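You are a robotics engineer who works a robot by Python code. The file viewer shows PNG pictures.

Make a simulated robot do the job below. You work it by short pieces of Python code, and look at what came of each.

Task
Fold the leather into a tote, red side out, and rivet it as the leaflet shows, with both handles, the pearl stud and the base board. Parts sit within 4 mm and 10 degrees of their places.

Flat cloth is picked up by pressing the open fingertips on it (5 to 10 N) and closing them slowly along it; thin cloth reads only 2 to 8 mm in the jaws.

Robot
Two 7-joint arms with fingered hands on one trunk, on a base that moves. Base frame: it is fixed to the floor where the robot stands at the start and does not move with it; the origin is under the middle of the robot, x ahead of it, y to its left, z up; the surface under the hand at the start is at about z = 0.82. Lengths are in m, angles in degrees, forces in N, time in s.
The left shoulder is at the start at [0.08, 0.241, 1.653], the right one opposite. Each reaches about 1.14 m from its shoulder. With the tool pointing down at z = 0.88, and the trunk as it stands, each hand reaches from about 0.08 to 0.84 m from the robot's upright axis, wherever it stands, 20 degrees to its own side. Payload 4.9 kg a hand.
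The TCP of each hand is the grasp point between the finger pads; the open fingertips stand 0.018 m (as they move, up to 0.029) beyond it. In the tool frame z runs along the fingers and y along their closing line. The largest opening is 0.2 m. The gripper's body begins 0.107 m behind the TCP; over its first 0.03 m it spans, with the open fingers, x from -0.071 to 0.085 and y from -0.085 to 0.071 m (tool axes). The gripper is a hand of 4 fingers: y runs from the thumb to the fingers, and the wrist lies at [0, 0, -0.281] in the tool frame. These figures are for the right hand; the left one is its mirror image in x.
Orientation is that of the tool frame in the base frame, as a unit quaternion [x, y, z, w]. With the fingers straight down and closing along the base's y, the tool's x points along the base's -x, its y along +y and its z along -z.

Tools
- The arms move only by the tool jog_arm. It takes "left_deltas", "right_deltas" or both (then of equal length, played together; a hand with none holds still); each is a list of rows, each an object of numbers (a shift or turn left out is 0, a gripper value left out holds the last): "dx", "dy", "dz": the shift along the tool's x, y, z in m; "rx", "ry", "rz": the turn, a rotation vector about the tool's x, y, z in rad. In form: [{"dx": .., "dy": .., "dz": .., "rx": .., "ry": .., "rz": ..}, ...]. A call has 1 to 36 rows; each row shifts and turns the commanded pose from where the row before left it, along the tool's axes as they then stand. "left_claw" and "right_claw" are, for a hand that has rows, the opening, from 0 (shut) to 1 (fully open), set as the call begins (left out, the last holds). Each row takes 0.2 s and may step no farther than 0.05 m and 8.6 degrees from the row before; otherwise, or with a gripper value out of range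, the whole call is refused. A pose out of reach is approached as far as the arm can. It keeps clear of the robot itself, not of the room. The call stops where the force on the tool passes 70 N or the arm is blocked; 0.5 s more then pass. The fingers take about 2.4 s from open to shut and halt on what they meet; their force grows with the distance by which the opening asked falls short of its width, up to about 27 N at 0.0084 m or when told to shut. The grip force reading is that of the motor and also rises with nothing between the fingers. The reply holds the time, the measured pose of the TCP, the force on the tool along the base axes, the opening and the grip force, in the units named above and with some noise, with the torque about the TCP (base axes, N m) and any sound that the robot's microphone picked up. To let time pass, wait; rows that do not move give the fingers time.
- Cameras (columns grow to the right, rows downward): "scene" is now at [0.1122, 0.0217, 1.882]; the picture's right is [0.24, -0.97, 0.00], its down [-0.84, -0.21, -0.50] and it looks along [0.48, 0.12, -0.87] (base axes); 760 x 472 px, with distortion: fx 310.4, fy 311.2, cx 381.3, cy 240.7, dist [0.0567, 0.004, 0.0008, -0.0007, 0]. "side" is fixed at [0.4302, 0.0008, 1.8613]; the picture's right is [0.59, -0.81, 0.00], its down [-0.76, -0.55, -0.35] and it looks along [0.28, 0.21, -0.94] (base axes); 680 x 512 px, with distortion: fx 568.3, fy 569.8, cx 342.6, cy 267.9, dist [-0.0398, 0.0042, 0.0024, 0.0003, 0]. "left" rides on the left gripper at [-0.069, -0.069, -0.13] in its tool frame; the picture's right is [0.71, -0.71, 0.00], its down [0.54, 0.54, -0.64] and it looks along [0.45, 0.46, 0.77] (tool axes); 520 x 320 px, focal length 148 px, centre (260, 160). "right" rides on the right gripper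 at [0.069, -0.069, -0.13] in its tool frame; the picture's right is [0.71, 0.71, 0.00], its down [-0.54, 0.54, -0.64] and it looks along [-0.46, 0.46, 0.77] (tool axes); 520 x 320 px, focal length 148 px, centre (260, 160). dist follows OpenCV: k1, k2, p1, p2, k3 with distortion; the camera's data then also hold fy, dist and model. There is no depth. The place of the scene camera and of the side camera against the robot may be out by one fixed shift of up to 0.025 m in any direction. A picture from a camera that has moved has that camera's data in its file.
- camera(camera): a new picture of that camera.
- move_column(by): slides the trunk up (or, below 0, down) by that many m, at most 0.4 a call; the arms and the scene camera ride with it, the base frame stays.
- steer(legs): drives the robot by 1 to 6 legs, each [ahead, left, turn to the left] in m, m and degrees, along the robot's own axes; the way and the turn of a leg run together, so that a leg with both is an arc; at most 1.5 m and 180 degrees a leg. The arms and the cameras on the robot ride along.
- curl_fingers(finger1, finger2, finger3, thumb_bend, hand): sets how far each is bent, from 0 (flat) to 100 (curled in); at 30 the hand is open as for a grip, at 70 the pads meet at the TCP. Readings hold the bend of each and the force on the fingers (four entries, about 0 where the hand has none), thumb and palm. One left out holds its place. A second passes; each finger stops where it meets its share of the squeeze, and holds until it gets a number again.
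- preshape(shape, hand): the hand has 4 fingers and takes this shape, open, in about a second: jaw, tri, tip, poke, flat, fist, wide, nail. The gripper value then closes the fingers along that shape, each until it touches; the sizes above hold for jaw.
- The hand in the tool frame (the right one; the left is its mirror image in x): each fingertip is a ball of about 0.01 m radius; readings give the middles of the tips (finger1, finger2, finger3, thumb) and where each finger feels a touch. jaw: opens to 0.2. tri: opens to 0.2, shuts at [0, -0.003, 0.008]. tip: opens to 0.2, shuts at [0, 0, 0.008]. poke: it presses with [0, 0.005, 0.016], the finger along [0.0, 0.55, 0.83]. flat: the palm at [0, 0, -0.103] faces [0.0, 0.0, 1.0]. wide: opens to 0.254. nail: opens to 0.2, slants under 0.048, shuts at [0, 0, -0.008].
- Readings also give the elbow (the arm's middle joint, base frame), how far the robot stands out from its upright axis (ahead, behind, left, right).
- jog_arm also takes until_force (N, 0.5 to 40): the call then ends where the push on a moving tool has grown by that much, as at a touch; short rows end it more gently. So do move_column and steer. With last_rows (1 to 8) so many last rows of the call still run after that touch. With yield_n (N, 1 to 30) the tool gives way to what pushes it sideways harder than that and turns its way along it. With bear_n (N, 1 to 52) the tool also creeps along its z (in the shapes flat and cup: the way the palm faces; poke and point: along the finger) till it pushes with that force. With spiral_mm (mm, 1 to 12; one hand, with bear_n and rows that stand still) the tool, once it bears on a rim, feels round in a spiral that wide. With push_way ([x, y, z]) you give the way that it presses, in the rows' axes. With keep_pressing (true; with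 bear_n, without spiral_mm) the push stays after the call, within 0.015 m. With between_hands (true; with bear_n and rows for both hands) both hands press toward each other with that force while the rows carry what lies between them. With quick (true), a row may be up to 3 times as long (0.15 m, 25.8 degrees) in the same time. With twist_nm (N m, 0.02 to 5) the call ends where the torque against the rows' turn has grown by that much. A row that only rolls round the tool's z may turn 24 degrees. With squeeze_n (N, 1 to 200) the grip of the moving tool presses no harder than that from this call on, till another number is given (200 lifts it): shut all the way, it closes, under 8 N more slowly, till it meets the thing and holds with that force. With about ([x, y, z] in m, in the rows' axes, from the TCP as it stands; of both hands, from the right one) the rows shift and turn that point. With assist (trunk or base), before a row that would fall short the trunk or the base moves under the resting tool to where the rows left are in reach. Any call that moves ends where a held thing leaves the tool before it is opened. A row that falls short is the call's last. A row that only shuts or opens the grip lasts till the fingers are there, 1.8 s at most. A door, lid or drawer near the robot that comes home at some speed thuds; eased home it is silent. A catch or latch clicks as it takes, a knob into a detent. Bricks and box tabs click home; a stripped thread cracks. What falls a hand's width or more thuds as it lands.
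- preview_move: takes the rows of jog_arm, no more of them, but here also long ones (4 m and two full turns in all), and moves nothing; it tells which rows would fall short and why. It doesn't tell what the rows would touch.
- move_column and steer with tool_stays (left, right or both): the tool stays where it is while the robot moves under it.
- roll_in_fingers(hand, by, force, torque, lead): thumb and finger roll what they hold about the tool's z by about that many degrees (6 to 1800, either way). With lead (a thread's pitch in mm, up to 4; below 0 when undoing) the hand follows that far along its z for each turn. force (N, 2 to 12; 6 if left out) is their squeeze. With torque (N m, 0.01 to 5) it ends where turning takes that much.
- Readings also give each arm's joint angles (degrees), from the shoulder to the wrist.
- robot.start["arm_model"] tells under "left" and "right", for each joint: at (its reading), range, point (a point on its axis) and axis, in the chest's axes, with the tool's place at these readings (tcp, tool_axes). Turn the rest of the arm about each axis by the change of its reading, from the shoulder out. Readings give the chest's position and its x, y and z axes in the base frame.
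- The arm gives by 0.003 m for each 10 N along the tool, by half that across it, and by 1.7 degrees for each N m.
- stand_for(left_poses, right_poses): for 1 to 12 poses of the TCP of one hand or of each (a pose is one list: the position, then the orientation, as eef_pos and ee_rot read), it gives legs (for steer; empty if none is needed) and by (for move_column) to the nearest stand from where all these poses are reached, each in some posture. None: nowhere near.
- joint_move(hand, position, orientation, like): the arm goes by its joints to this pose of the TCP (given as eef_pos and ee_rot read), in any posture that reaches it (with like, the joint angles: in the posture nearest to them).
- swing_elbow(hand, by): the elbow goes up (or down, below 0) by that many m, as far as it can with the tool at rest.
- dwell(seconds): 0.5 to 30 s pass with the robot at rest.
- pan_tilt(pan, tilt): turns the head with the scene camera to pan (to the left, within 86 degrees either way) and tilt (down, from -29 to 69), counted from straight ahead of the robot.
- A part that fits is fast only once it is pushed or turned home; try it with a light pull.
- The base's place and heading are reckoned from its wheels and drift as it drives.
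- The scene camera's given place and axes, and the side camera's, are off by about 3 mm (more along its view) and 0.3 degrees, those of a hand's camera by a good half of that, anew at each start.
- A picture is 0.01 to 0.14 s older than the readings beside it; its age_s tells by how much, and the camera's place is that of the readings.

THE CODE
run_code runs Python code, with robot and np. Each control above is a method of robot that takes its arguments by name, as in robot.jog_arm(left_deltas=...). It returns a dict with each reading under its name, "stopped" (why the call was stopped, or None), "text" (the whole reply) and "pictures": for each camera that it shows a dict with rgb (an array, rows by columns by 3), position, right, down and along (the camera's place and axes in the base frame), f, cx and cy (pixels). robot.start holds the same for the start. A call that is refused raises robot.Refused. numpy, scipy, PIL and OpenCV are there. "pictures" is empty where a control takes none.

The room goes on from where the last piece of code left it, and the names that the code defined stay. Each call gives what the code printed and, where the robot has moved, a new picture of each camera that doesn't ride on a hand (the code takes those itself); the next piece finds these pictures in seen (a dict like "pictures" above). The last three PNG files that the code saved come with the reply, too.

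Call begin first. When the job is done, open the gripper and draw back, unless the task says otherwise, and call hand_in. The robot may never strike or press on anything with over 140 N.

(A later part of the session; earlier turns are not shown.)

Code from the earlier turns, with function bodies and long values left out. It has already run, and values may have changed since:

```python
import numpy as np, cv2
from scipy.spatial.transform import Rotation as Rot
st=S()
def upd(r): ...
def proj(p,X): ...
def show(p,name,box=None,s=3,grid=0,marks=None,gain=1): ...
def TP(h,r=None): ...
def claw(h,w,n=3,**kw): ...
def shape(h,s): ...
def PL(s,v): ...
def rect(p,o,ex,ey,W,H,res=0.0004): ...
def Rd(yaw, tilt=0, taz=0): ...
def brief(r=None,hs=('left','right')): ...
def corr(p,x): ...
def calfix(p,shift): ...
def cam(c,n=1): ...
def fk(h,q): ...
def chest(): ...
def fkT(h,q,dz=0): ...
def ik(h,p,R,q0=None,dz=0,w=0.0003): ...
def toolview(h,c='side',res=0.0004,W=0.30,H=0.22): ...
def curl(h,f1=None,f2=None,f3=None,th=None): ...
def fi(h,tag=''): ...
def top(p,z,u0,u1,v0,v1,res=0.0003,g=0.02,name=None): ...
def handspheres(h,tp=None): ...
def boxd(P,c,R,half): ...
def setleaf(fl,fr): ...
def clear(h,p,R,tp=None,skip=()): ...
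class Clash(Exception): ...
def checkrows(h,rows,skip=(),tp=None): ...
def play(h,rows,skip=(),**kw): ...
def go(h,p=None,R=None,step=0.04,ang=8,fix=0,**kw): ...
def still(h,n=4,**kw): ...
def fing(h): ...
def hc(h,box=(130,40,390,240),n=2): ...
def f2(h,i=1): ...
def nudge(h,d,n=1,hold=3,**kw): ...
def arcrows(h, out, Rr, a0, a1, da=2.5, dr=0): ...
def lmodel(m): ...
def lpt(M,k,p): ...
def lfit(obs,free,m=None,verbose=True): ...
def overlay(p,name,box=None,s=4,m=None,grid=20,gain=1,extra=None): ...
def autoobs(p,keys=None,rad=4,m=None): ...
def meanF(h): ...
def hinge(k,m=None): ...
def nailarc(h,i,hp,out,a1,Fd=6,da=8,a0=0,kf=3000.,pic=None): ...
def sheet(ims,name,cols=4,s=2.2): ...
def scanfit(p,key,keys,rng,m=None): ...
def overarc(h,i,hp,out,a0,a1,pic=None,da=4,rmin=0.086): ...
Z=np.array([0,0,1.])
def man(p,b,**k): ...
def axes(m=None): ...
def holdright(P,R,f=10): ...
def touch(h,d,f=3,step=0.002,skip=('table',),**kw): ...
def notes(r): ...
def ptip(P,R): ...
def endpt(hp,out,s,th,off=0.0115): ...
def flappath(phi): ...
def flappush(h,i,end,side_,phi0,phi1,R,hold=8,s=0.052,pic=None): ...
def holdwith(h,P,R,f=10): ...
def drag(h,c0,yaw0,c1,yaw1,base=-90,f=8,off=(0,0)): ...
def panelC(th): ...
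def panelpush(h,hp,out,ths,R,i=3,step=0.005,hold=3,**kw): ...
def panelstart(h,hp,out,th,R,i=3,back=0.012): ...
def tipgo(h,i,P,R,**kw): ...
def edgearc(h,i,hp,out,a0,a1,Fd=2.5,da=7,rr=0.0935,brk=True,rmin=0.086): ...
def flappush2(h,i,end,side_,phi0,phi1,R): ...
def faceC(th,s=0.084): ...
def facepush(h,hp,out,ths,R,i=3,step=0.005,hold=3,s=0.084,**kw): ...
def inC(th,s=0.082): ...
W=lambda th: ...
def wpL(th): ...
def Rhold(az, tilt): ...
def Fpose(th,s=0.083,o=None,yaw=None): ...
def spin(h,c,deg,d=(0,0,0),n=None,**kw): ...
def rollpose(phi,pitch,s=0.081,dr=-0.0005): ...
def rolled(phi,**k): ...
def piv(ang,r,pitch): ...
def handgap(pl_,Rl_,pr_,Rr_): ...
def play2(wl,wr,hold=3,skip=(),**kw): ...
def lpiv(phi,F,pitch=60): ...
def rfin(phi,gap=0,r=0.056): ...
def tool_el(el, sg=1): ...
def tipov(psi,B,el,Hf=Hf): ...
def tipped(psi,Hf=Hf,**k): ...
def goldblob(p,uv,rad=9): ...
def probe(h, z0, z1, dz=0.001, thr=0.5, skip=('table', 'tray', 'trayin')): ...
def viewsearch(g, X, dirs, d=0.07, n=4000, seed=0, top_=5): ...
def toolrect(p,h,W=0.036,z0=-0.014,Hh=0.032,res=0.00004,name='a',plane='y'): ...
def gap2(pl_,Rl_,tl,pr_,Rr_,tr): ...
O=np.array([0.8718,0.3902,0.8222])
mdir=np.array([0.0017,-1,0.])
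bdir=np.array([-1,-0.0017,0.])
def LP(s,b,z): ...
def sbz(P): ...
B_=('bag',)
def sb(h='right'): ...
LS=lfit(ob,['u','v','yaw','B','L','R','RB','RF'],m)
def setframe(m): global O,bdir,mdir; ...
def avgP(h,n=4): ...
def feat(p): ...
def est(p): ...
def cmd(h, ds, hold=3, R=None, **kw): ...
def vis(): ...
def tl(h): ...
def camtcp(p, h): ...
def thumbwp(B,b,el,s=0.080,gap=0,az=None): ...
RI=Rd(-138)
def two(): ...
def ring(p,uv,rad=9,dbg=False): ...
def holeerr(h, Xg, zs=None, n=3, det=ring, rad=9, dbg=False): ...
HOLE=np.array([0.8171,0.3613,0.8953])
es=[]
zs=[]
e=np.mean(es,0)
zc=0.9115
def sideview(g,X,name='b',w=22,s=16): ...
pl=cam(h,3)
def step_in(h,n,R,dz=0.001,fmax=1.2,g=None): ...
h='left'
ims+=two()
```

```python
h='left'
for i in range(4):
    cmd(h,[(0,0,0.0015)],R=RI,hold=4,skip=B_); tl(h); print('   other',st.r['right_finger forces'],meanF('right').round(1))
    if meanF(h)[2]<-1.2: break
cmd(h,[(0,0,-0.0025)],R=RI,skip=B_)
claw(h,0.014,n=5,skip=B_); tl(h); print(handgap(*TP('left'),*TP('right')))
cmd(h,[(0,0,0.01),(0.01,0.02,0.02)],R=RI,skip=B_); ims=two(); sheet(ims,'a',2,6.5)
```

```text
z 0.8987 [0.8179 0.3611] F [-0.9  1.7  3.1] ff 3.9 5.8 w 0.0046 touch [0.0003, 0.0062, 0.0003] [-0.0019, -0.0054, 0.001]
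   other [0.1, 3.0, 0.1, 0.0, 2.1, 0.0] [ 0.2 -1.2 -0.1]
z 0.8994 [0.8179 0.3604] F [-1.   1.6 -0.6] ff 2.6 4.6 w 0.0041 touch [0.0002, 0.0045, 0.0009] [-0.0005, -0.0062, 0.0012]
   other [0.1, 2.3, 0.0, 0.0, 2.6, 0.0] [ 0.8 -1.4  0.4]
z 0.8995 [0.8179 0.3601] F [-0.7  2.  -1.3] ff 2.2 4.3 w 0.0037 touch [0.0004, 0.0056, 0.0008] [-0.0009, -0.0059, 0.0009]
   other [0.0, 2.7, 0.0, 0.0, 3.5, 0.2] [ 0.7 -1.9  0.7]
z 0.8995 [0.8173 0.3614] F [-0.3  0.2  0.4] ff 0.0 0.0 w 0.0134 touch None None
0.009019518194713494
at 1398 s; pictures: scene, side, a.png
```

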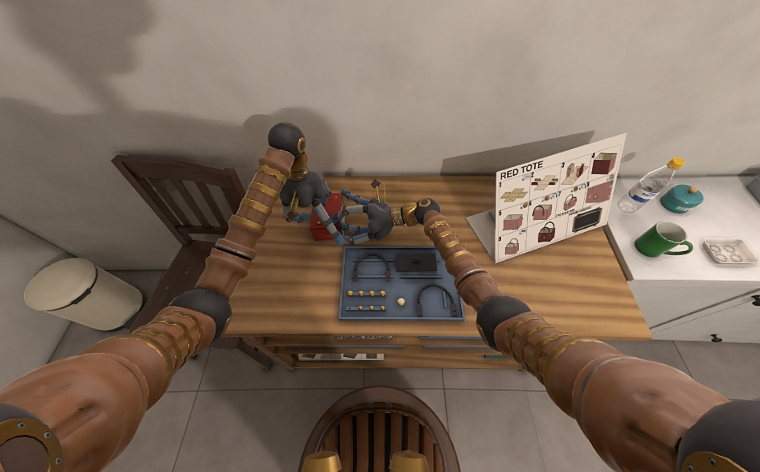

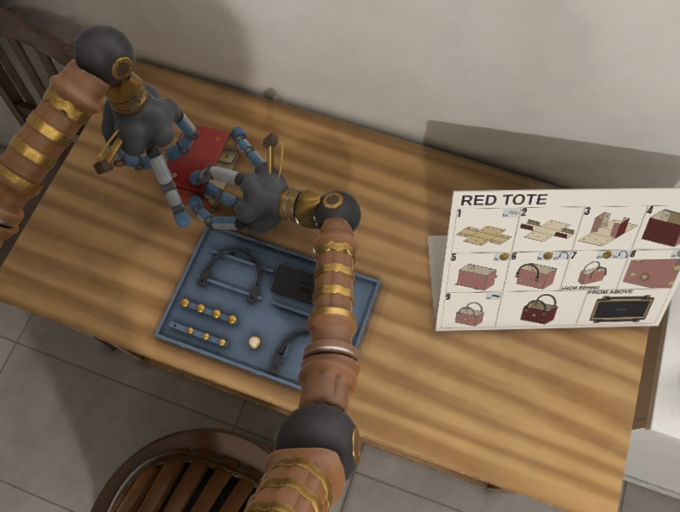

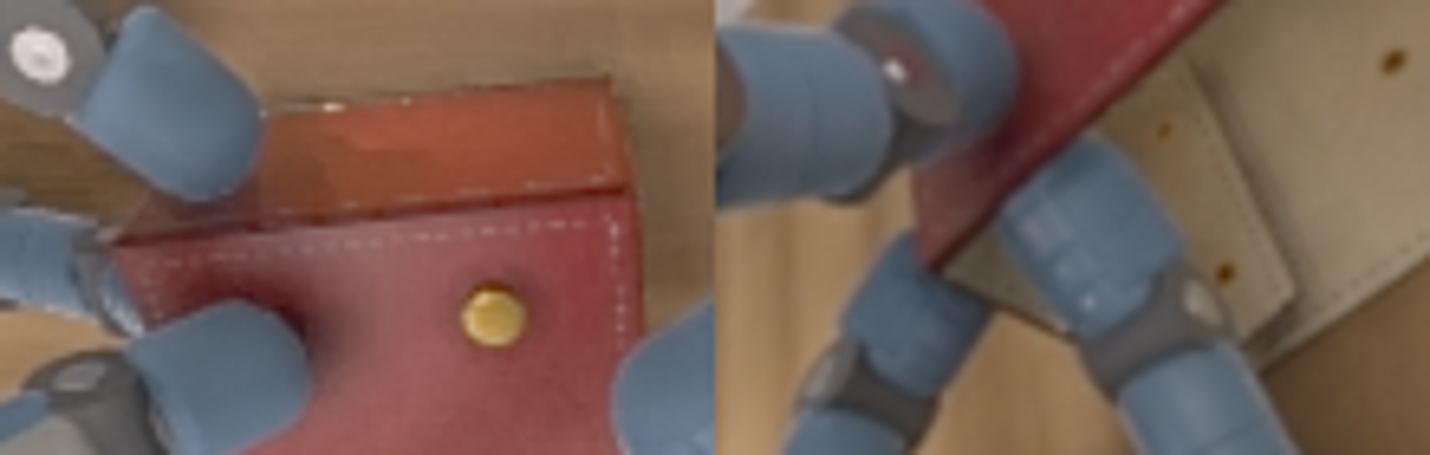

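```python
go('left',HOLE+[0.0,0.07,0.06],Rd(-125),step=0.02,skip=B_)
h='right'; curl(h,f2=64); curl(h,f3=45,f1=0); curl(h,f3=25); sb()
cmd(h,[(0,0,0.004),(0,0,0.003)],skip=B_); sb()
cmd(h,[mdir*0.015]*3,skip=B_); shape(h,'tip'); claw(h,0.030,n=8,skip=B_); sb()
pl=cam('left',3); pr=cam('right',3); ps=cam('side',3)
m=dict(LS,L=90,R=81,B=90,yaw=86)
overlay(pl,'a',(130,50,290,190),7,m=m); overlay(pr,'b',(190,20,390,190),6,m=m)
```

```text
[4.0, 64.0, 33.0, 64.0] [0.0, 0.0, 0.0, 0.0, 0.0, 0.1] [[0.1012, -0.0916, 0.8856], [0.0903, 0.0483, 0.8558], [0.0844, 0.1509, 0.8805], [0.0751, 0.0483, 0.9063]]
[4.0, 64.0, 25.0, 64.0] [0.0, 0.0, 0.1, 0.0, 0.0, 0.1] [[0.1004, -0.0906, 0.8923], [0.0895, 0.0492, 0.8625], [0.087, 0.167, 0.8878], [0.0743, 0.0492, 0.913]]
[0.0, 64.0, 0.0, 64.0] [0.1, 0.0, 0.0, 0.0, 0.0, 0.1] [[0.1459, -0.096, 0.8906], [0.1343, 0.0477, 0.8616], [0.1455, 0.1897, 0.8905], [0.1204, 0.0476, 0.9093]]
at 1409 s; pictures: scene, side, a.png, b.png
```

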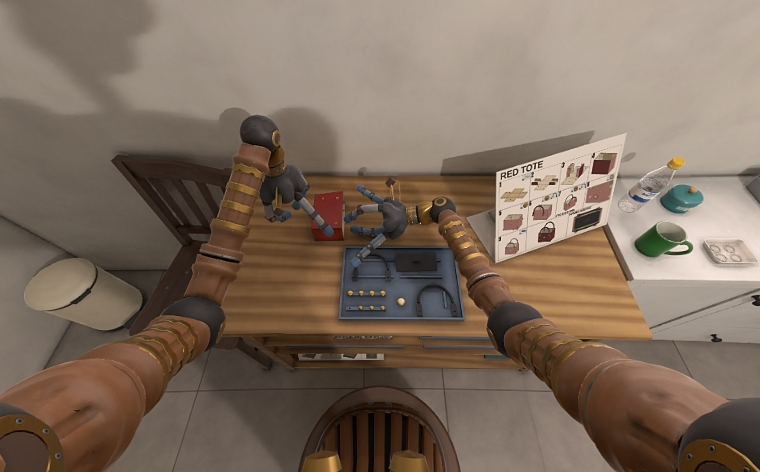

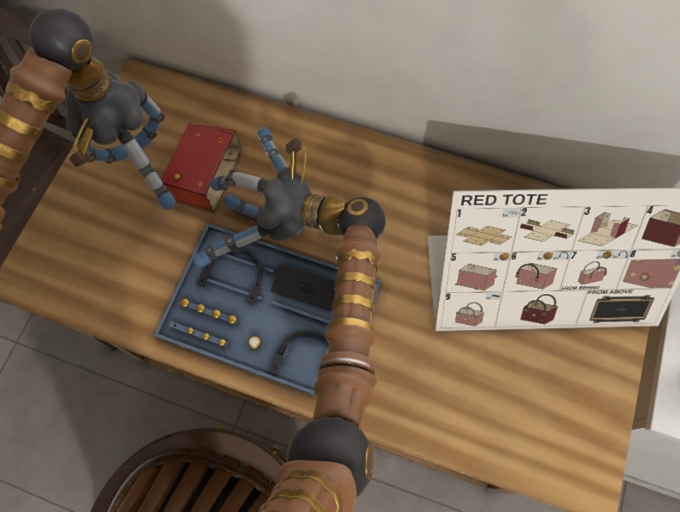

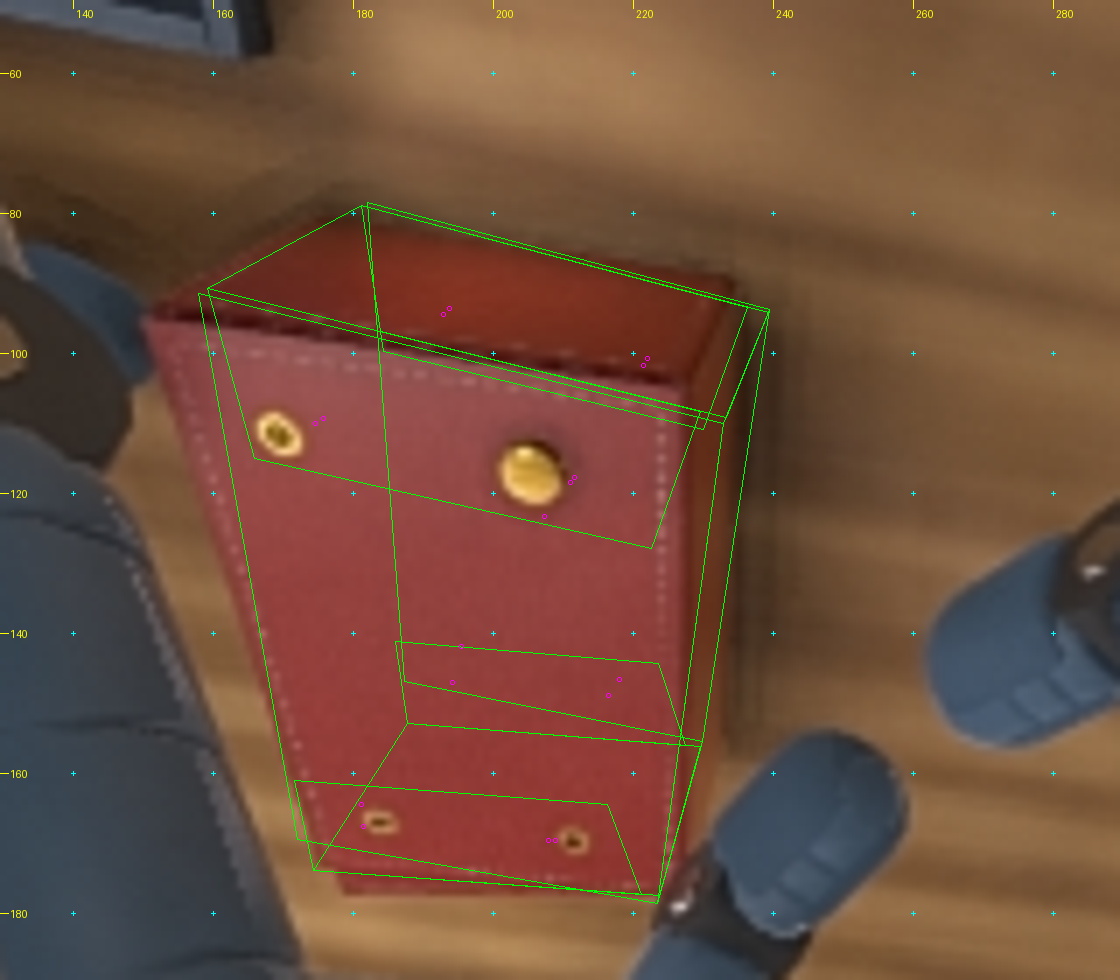

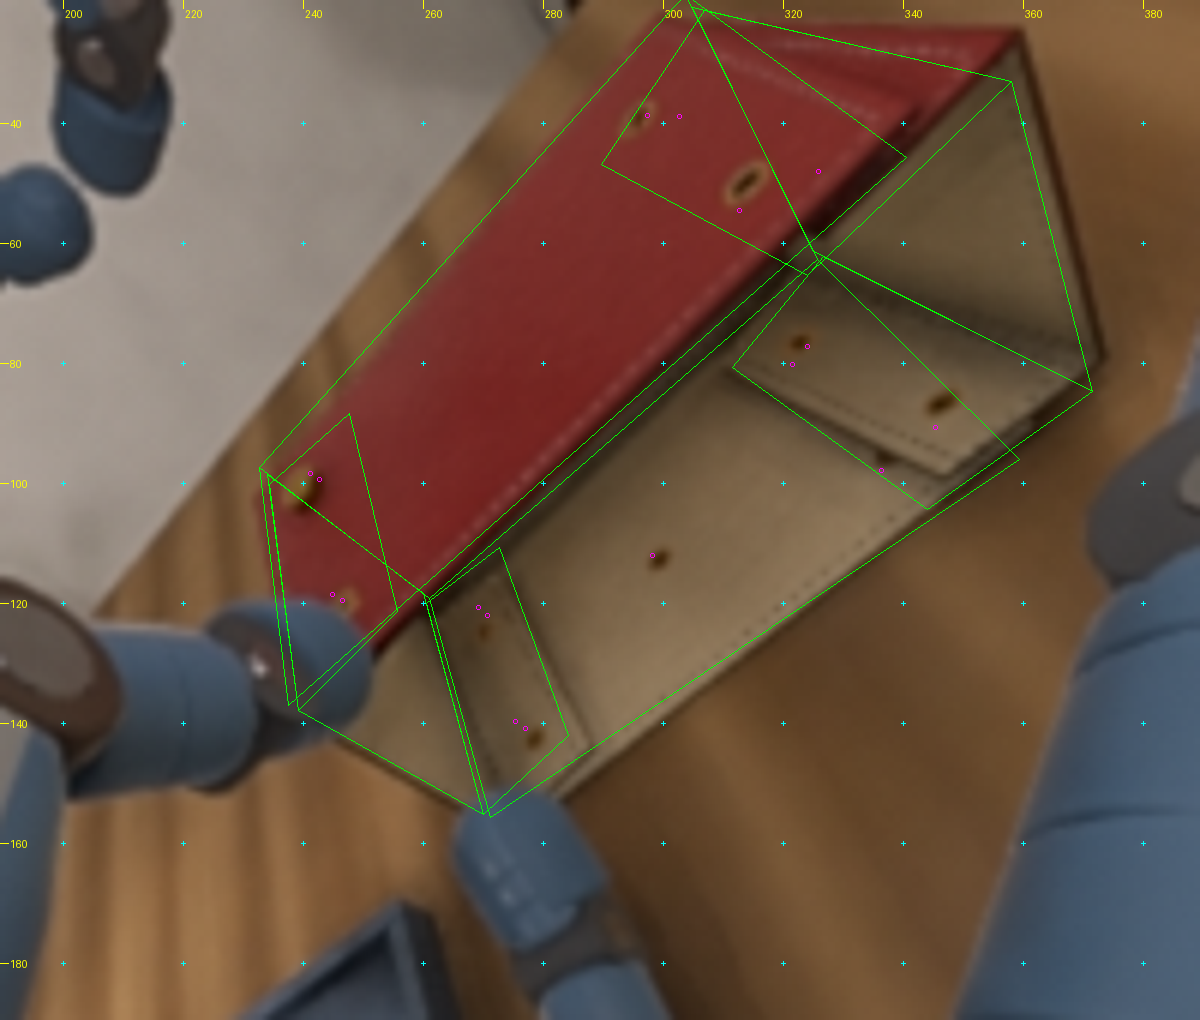

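```python
ob=man(pl,((130,50),7),B_UL=(280,434),B_UR=(380,822),B_LR=(573,841))+man(pr,((190,20),6),B_UR=(745,182),B_LR=(637,117),RF_U=(940,404),RF_L=(800,342),F_C=(658,559),LF_U=(535,740),R_cB=(1018,34),R_cF=(1106,355))
LS=lfit(ob,['u','v','yaw','B','R','pitch'],m); setframe(LS); print(O,mdir)
TRAY={'s%d'%i:np.array([0.5594,0.2553-0.032*i]) for i in range(1,4)}; TRAY.update({'l%d'%i:np.array([0.6037,0.2553-0.032*i]) for i in range(4)}); TRAY['pearl']=np.array([0.578,0.104])
def seg(P,A,B):
    A=np.array(A);B=np.array(B); t=np.clip((P-A)@(B-A)/((B-A)@(B-A)),0,1); return np.linalg.norm(P-A-t*(B-A))
FIX={'rim':[((0.525,-0.073),(0.525,0.285)),((0.525,0.285),(0.766,0.285)),((0.766,0.285),(0.766,-0.073)),((0.766,-0.073),(0.525,-0.073))],
 'rails':[((0.559,0.147),(0.559,0.267)),((0.603,0.147),(0.603,0.267)),((0.667,0.125),(0.667,0.258)),((0.72,0.125),(0.72,0.258))],
 'h1':[((0.645,0.2426),(0.70,0.243)),((0.70,0.243),(0.7335,0.193)),((0.7335,0.193),(0.70,0.141)),((0.70,0.141),(0.645,0.1405))],
 'h2':[((0.54,0.052),(0.60,0.054)),((0.60,0.054),(0.632,0.005)),((0.632,0.005),(0.60,-0.047)),((0.60,-0.047),(0.545,-0.049))],
 'board':[((u,-0.011),(u,0.116)) for u in(0.668,0.685,0.70,0.715,0.733)]}
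def sideclear(P,R,rad=(0.126,0.135,0.146),skip=()):
    d=1
    for r_ in rad:
        for s in(-1,1):
            Q=(np.array(P)+R.apply([s*r_,0,0]))[:2]
            d=min([d]+[np.linalg.norm(Q-X)-0.008 for k,X in TRAY.items() if k not in skip]+[seg(Q,*g)-(0.003 if k=='rim' else 0.007) for k,L in FIX.items() if k not in skip for g in L])
    return d-0.0105
for k in ('s1','s2','s3'): print(k,[(y,round(sideclear(np.r_[TRAY[k],0.84],Rd(y)),3)) for y in range(-140,-39,5)])
```

```text
{'u': 0.8666, 'v': 0.3861, 'yaw': 91.8, 'B': 89.8, 'R': 80.4, 'pitch': -90.7} err [0.3 0.7 0.8 0.3 0.3 1.  0.4 0.3 1.4 0.1 1.4]
[0.8665 0.3865 0.8222] [ 0.0321 -0.9995  0.    ]
s1 [(-140, np.float64(0.006)), (-135, np.float64(0.014)), (-130, np.float64(0.021)), (-125, np.float64(0.024)), (-120, np.float64(0.015)), (-115, np.float64(0.005)), (-110, np.float64(-0.005)), (-105, np.float64(-0.013)), (-100, np.float64(-0.004)), (-95, np.float64(0.008)), (-90, np.float64(0.001)), (-85, np.float64(-0.009)), (-80, np.float64(-0.013)), (-75, np.float64(-0.004)), (-70, np.float64(0.006)), (-65, np.float64(0.017)), (-60, np.float64(0.017)), (-55, np.float64(0.007)), (-50, np.float64(-0.003)), (-45, np.float64(-0.011)), (-40, np.float64(-0.016))]
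s2 [(-140, np.float64(-0.013)), (-135, np.float64(-0.012)), (-130, np.float64(-0.011)), (-125, np.float64(-0.004)), (-120, np.float64(0.002)), (-115, np.float64(0.005)), (-110, np.float64(-0.005)), (-105, np.float64(-0.013)), (-100, np.float64(-0.01)), (-95, np.float64(-0.013)), (-90, np.float64(-0.014)), (-85, np.float64(-0.014)), (-80, np.float64(-0.013)), (-75, np.float64(-0.014)), (-70, np.float64(-0.01)), (-65, np.float64(0.003)), (-60, np.float64(0.016)), (-55, np.float64(0.007)), (-50, np.float64(-0.003)), (-45, np.float64(-0.012)), (-40, np.float64(-0.014))]
s3 [(-140, np.float64(-0.015)), (-135, np.float64(-0.012)), (-130, np.float64(-0.003)), (-125, np.float64(-0.007)), (-120, np.float64(-0.013)), (-115, np.float64(-0.01)), (-110, np.float64(-0.012)), (-105, np.float64(-0.013)), (-100, np.float64(-0.012)), (-95, np.float64(-0.013)), (-90, np.float64(-0.013)), (-85, np.float64(-0.013)), (-80, np.float64(-0.012)), (-75, np.float64(-0.012)), (-70, np.float64(-0.012)), (-65, np.float64(-0.015)), (-60, np.float64(-0.002)), (-55, np.float64(0.007)), (-50, np.float64(-0.003)), (-45, np.float64(-0.012)), (-40, np.float64(-0.014))]
at 1409 s; pictures: none, as the robot has not moved
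```

```python
SKT=('table','tray','trayin')
gold=lambda p,uv,rad:goldblob(p,uv,rad)[0]
def aim(h,X,R,det,n=3,rad=9,skip=(),dbg=False):
    es=[];zs=[]
    for i in range(n):
        cmd(h,[(0,0,0.004),(0,0,-0.004)],R=R,skip=skip); e,Xh,p=holeerr(h,X,det=det,rad=rad,n=2,dbg=dbg); es.append(e); zs.append(TP(h)[0][2])
    print('aim',(np.array(es)*1000).round(1).tolist(),Xh,np.round(np.mean(zs),4))
    return np.mean(es,0),np.mean(zs)
def pick(h,key,yaw,w=0.009,zg=0.8418,zd=0.8425,sq=4,rad=11):
    R=Rd(yaw); X=np.r_[TRAY[key],zd]; xo=R.apply([0.018 if h=='left' else -0.018,0,0])
    go(h,X+xo+[0,0,0.035],R,step=0.03,skip=SKT); claw(h,w,n=4,skip=SKT); go(h,X+xo+[0,0,0.015],R,step=0.01,skip=SKT)
    e,zc=aim(h,X,R,gold,rad=rad,skip=SKT,dbg=True)
    cmd(h,[np.r_[e/2,0]]*2+[(0,0,(zg-zc)/3)]*3,R=R,skip=SKT); tl(h)
    claw(h,0,n=8,squeeze_n=sq,skip=SKT); tl(h)
    for i in range(4):
        if meanF(h)[2]>1.2: break
        cmd(h,[(0,0,-0.0007)],R=R,skip=SKT); tl(h)
    print(st.r[h+'_finger forces'])
    cmd(h,[(0,0,0.004)]*3+[(0,0,0.012)]*2,R=R,skip=SKT); tl(h); TRAY.pop(key)
    return R
go('left',(0.66,0.47,0.95),Rd(-120,12,0),skip=B_)
r=upd(robot.move_column(by=0.035,tool_stays='both')); notes(r); print(chest()[0])
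go('left',(0.60,0.36,0.895),Rd(-125,4,0))
pick('left','s1',-125); brief(hs='left')
```

```text
[0.1357 0.1678 1.5211]
aim [[-11.5, -15.0], [-12.2, -14.8], [-12.3, -14.9]] [0.5585 0.2228 0.8425] 0.8565
z 0.8423 [0.559  0.2225] F [ 0.1 -0.1 -0.2] ff 0.0 0.0 w 0.0098 touch None None
z 0.8425 [0.5591 0.2226] F [0.1 0.1 0.7] ff 3.6 4.0 w 0.0038 touch [-0.0001, 0.0056, 0.0005] [0.0015, -0.0051, 0.0007]
z 0.8425 [0.5591 0.2228] F [-0.3 -0.3  1.7] ff 4.4 4.3 w 0.0038 touch [-0.0001, 0.006, 0.0006] [0.0012, -0.0044, 0.0017]
[0.0, 4.4, 0.1, 0.1, 4.3, 0.0]
z 0.8777 [0.5582 0.2226] F [0.1 0.1 0.2] ff 3.6 3.7 w 0.0035 touch [0.0007, 0.006, 0.0] [0.0004, -0.0048, 0.0014]
t=1427.4 stopped=None
 left p=[0.5582 0.2226 0.8777] z=[-0.003  0.001 -1.   ] y=[ 0.819 -0.574 -0.003] F=[0.5 0.8 0.6] w=0.0035 gf=4.1 ff=[0.0, 3.6, 0.0, 0.0, 3.7, 0.0] J=[  47  -19  -61  115  -17 -105  -27]
at 1427 s; pictures: scene, side, a.png
```

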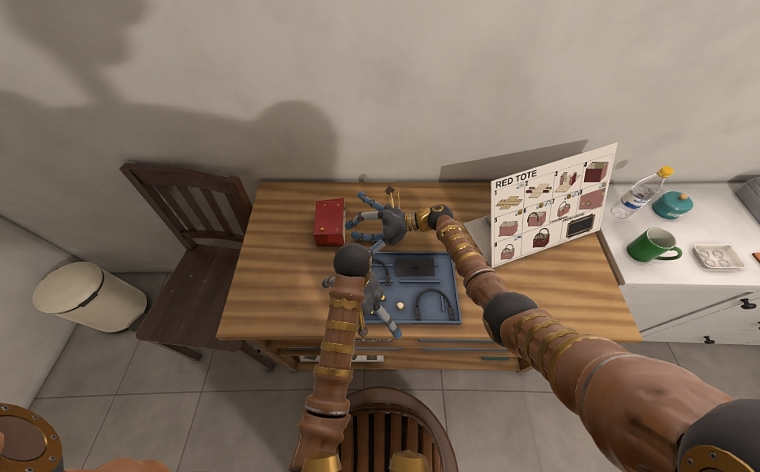

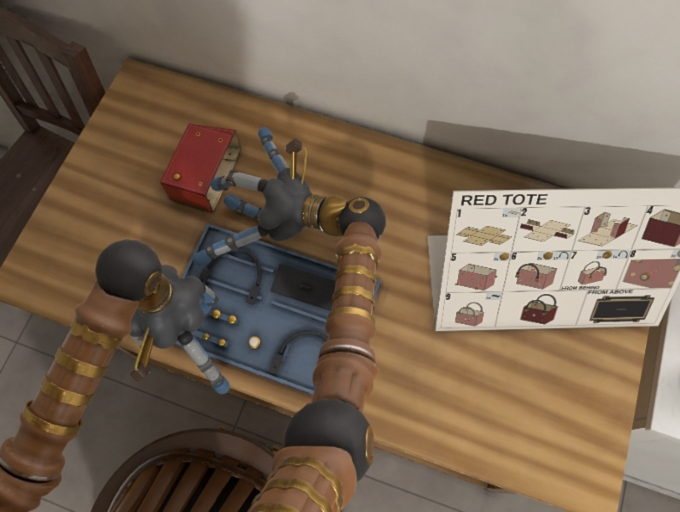

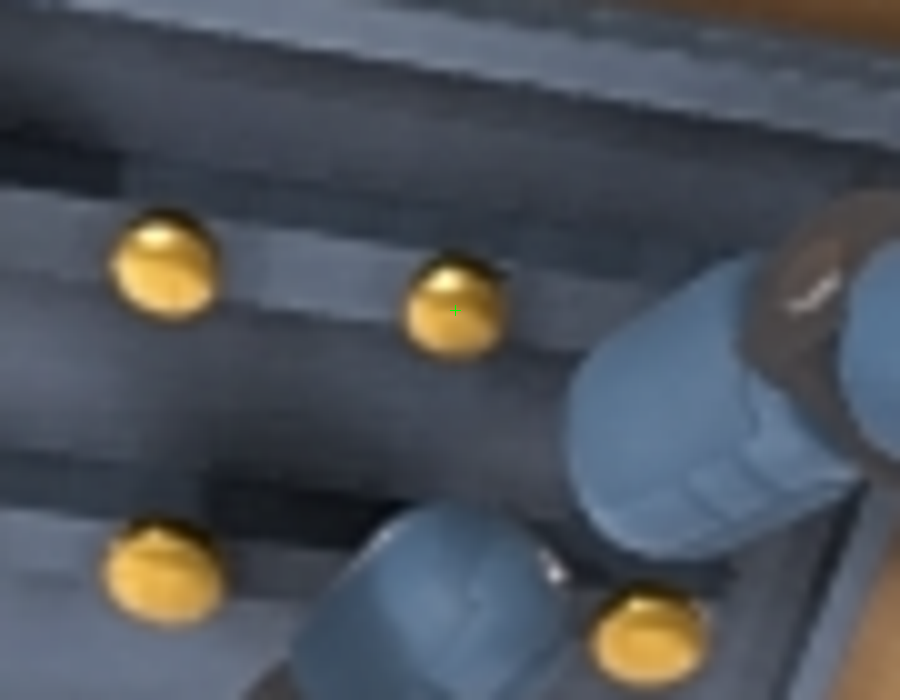

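```python
go('left',(0.62,0.40,0.92),Rd(-115,12,0),step=0.03,ang=5); go('left',(0.70,0.52,0.97),Rd(-90,15,0),step=0.03,ang=5); tl('left')
r=upd(robot.move_column(by=-0.085,tool_stays='both')); notes(r); print(chest()[0])
h='right'; AZ=np.degrees(np.arctan2(mdir[1],mdir[0])); claw(h,0.022,n=4,skip=B_)
def Rholdr(az,el,roll):
    return Rhold(az,el)*Rot.from_euler('z',roll,degrees=True)
Rh=Rholdr(AZ-4,16,7); print(Rh.apply([1,0,0]))
if Rh.apply([1,0,0])[2]>0: Rh=Rholdr(AZ-4,16,-7)
t3=np.array(st.r['right_fingertips'][3]); pT=LP(0.074,-0.048,0.9075)-Rh.apply(t3); print(ik(h,pT,Rh,q0=st.r['right_joint angles']),clear(h,pT,Rh))
go(h,pT+mdir*0.05,Rh,skip=B_,step=0.02); go(h,pT,Rh,skip=B_,step=0.008); still(h,2); sb(); brief(hs=h)
pr=cam(h,3); overlay(pr,'a',(200,60,360,200),7,m=LS)
print([(y,round(gap2(LP(0.0278,-0.0507,0.899),Rd(y),np.array(st.r['left_fingertips']),*TP('right'),np.array([[0.033,0,0.008],[0,0.005,0.004],[-0.14,0,-0.01],t3])),3)) for y in range(-160,1,10)])
```

```text
z 0.9700 [0.6994 0.5206] F [ 0.1 -0.4  0.4] ff 4.2 4.0 w 0.0029 touch [-0.0003, 0.0057, 0.0009] [0.0005, -0.0053, 0.0007]
[0.1357 0.1676 1.4378]
[ 0.9906 -0.071  -0.1171]
(array([  2.6524,  40.8155, -32.0531,  36.0035, 100.299 , -67.8663,  85.1211]), np.float64(7.81009845276406e-06), np.float64(0.002924629715031373)) {'wall': 0.026044376337697343, 'table': 0.01529403310564868, 'tray': 0.06324606365462652, 'chairback': 0.3254727609967592, 'cabinet': 0.6020113052866173, 'leaflet': 0.16403071660568042, 'leafbase': 0.16703668742460026, 'trayin': 0.06364637511009012, 'bag': -0.03152723900324084, 'other': 0.11479701816965877}
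[0.0, 66.0, 0.0, 66.0] [0.0, 0.0, 0.0, 0.0, 0.0, 0.1] [[0.1168, -0.1884, 0.8741], [0.0862, -0.0434, 0.8671], [0.0862, 0.098, 0.9074], [0.0747, -0.0482, 0.906]]
t=1441.4 stopped=None
 right p=[0.9146 0.2992 0.8876] z=[ 0.04   0.96  -0.278] y=[-0.13  -0.271 -0.954] F=[-0.8  0.8  0.6] w=0.0213 gf=0.1 ff=[0.0, 0.0, 0.0, 0.0, 0.0, 0.1] J=[  2  39 -27  39  95 -69  86]
[(-160, -0.003), (-150, 0.005), (-140, 0.01), (-130, 0.009), (-120, 0.017), (-110, 0.01), (-100, -0.006), (-90, -0.021), (-80, -0.01), (-70, -0.001), (-60, -0.016), (-50, 0.002), (-40, 0.01), (-30, 0.004), (-20, -0.001), (-10, -0.008), (0, -0.014)]
at 1441 s; pictures: scene, side, a.png
```

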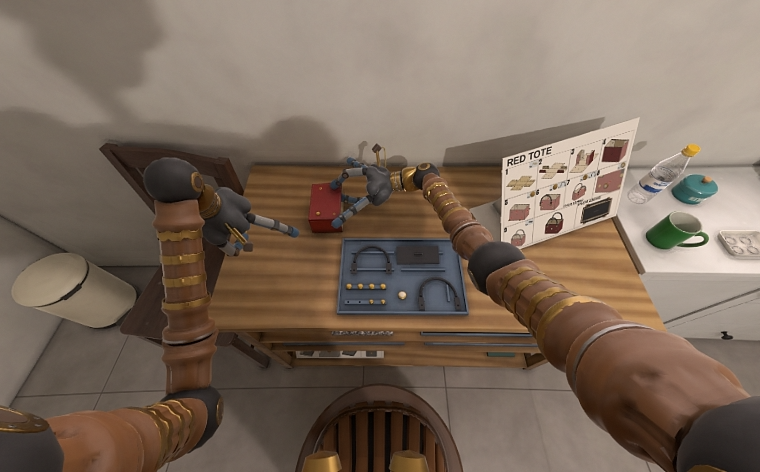

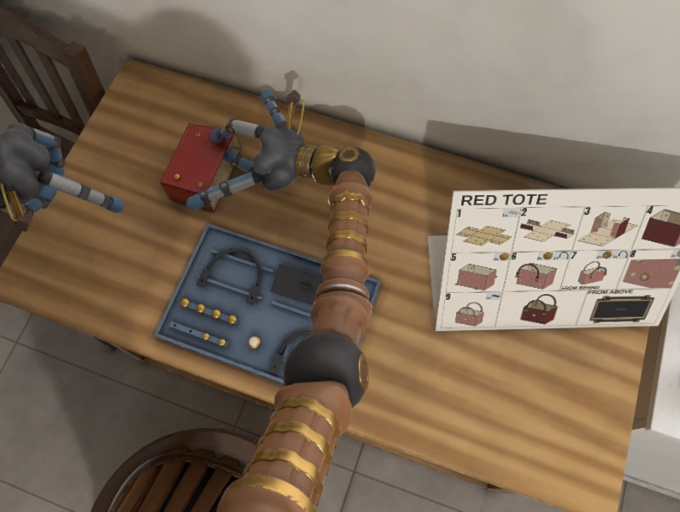

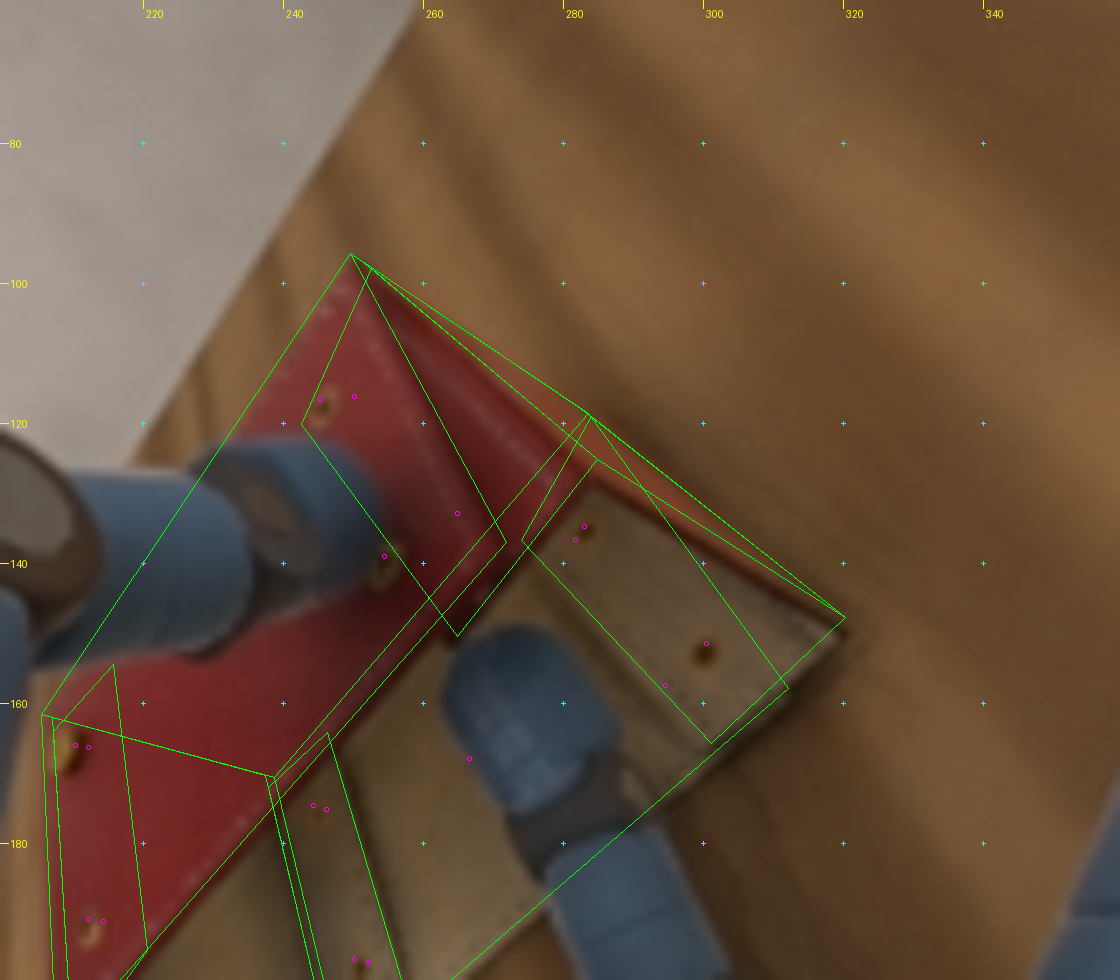

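```python
h='right'; cmd(h,[-bdir*0.004+Z*-0.001],skip=B_); sb()
go('left',(0.84,0.47,0.97),Rd(-55,5,0),step=0.03,ang=5,skip=B_); go('left',(0.945,0.42,0.935),Rd(-45),step=0.02,ang=5,skip=B_); print(handgap(*TP('left'),*TP('right'))); brief(hs='left')
def topv(p,c=-1,z=0.8955,res=0.00015):
    im=rect(p,LP(-0.012,c*0.0697+0.035,z),mdir,-bdir,0.12,0.07,res); return (255*(im/255.)**0.7).astype(np.uint8)
ims=[]
for bd in (25,45,52,56):
    curl(h,f1=bd); sb()
ims.append(topv(cam('left',3)))
curl(h,f1=58); sb(); ims.append(topv(cam('left',3)))
sheet(ims,'a',2,0.9); pr=cam(h,3); overlay(pr,'b',(220,80,340,180),9,m=dict(LS,R=90))
```

```text
[0.0, 66.0, 0.0, 66.0] [0.0, 0.0, 0.0, 0.0, 0.1, 0.0] [[0.1155, -0.1927, 0.8756], [0.0848, -0.0477, 0.8683], [0.0846, 0.0937, 0.9084], [0.0733, -0.0524, 0.9072]]
0.061734403375577916
t=1446.3 stopped=None
 left p=[0.9463 0.4196 0.9333] z=[ 0.005  0.009 -1.   ] y=[0.705 0.709 0.01 ] F=[ 0.4 -0.3  0.8] w=0.0028 gf=3.9 ff=[0.0, 4.3, 0.0, 0.1, 4.3, 0.1] J=[  21   46  -39   68   28 -104   61]
[24.0, 66.0, 0.0, 65.0] [0.1, 0.0, 0.1, 0.0, 0.1, 0.0] [[0.0966, -0.1689, 0.8736], [0.085, -0.048, 0.868], [0.085, 0.0933, 0.9083], [0.0735, -0.0528, 0.9069]]
[38.0, 66.0, 0.0, 65.0] [0.0, 0.0, 0.0, 0.0, 0.1, 0.0] [[0.0861, -0.1372, 0.8761], [0.085, -0.048, 0.868], [0.085, 0.0933, 0.9083], [0.0735, -0.0528, 0.9069]]
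[52.0, 66.0, 0.0, 65.0] [0.0, 0.0, 0.0, 0.1, 0.1, 0.0] [[0.0858, -0.1046, 0.8804], [0.085, -0.048, 0.868], [0.085, 0.0933, 0.9083], [0.0735, -0.0528, 0.9069]]
[56.0, 66.0, 0.0, 65.0] [0.0, 0.0, 0.0, 0.0, 0.0, 0.0] [[0.0841, -0.0949, 0.8807], [0.085, -0.048, 0.868], [0.085, 0.0933, 0.9083], [0.0735, -0.0528, 0.9069]]
[57.0, 66.0, 0.0, 65.0] [0.1, 0.0, 0.0, 0.0, 0.1, 0.1] [[0.0845, -0.0924, 0.882], [0.085, -0.048, 0.868], [0.085, 0.0933, 0.9083], [0.0735, -0.0528, 0.9069]]
at 1452 s; pictures: scene, side, a.png, b.png
```

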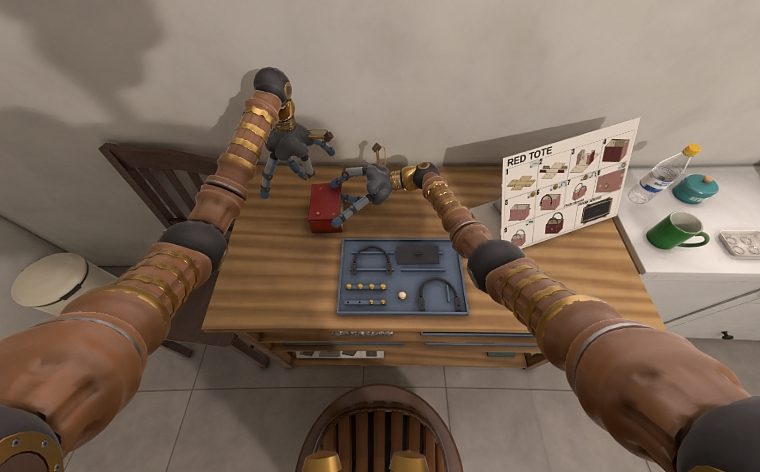

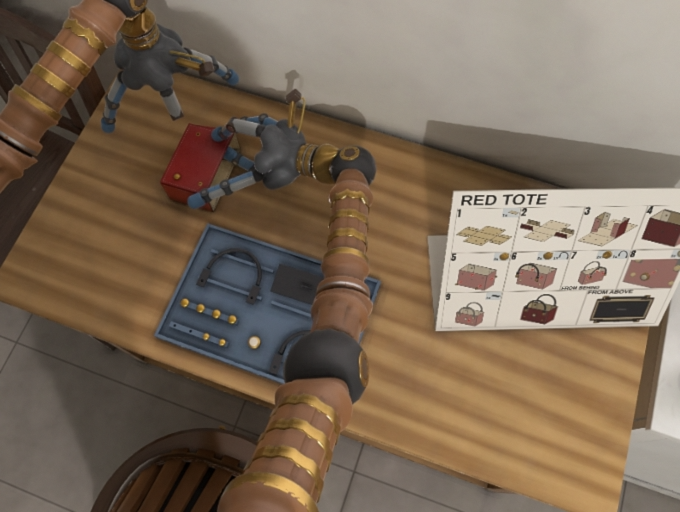

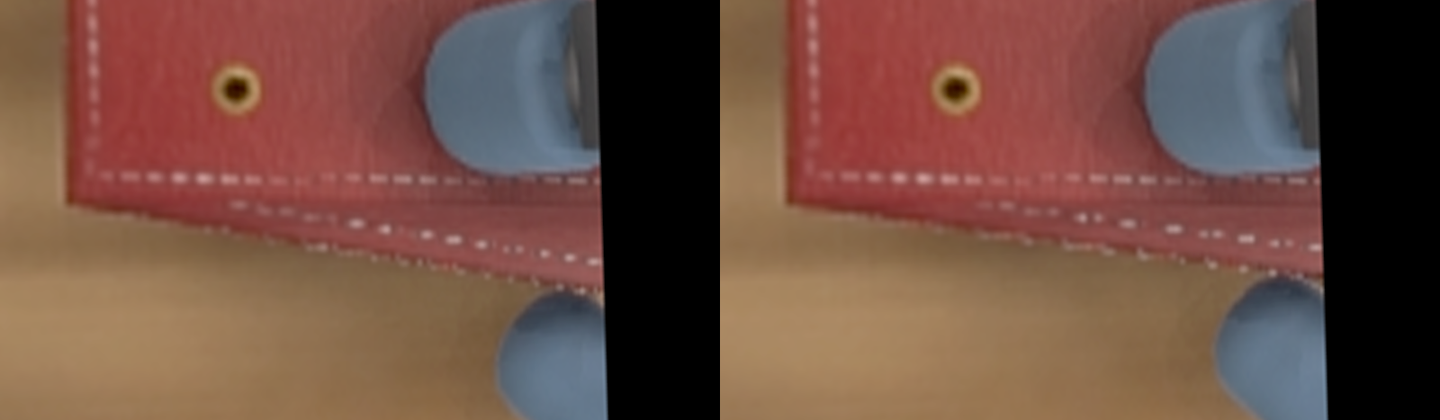

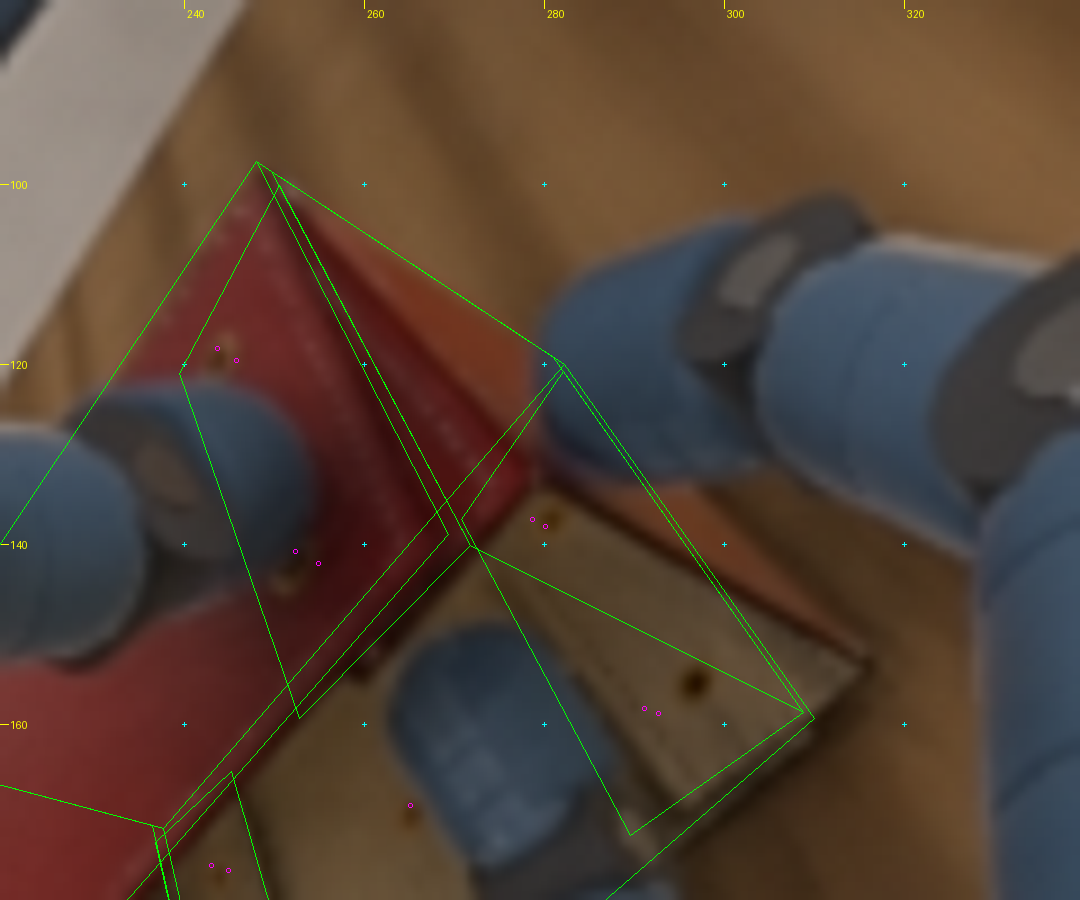

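```python
h='right'; ims=[]
for bd in (60.5,61.7):
    curl(h,f1=bd); sb(); ims.append(topv(cam('left',3)))
sheet(ims,'a',2,0.9); pr=cam(h,3); overlay(pr,'b',(220,80,340,180),9,m=dict(LS,R=90))
```

```text
[60.0, 66.0, 0.0, 65.0] [0.0, 0.0, 0.1, 0.0, 0.0, 0.0] [[0.0836, -0.085, 0.8824], [0.085, -0.048, 0.868], [0.085, 0.0933, 0.9083], [0.0735, -0.0528, 0.9069]]
[61.0, 66.0, 0.0, 65.0] [0.0, 0.1, 0.0, 0.0, 0.1, 0.1] [[0.0831, -0.0819, 0.8827], [0.085, -0.048, 0.868], [0.085, 0.0933, 0.9083], [0.0735, -0.0528, 0.9069]]
at 1454 s; pictures: scene, side, a.png, b.png
```

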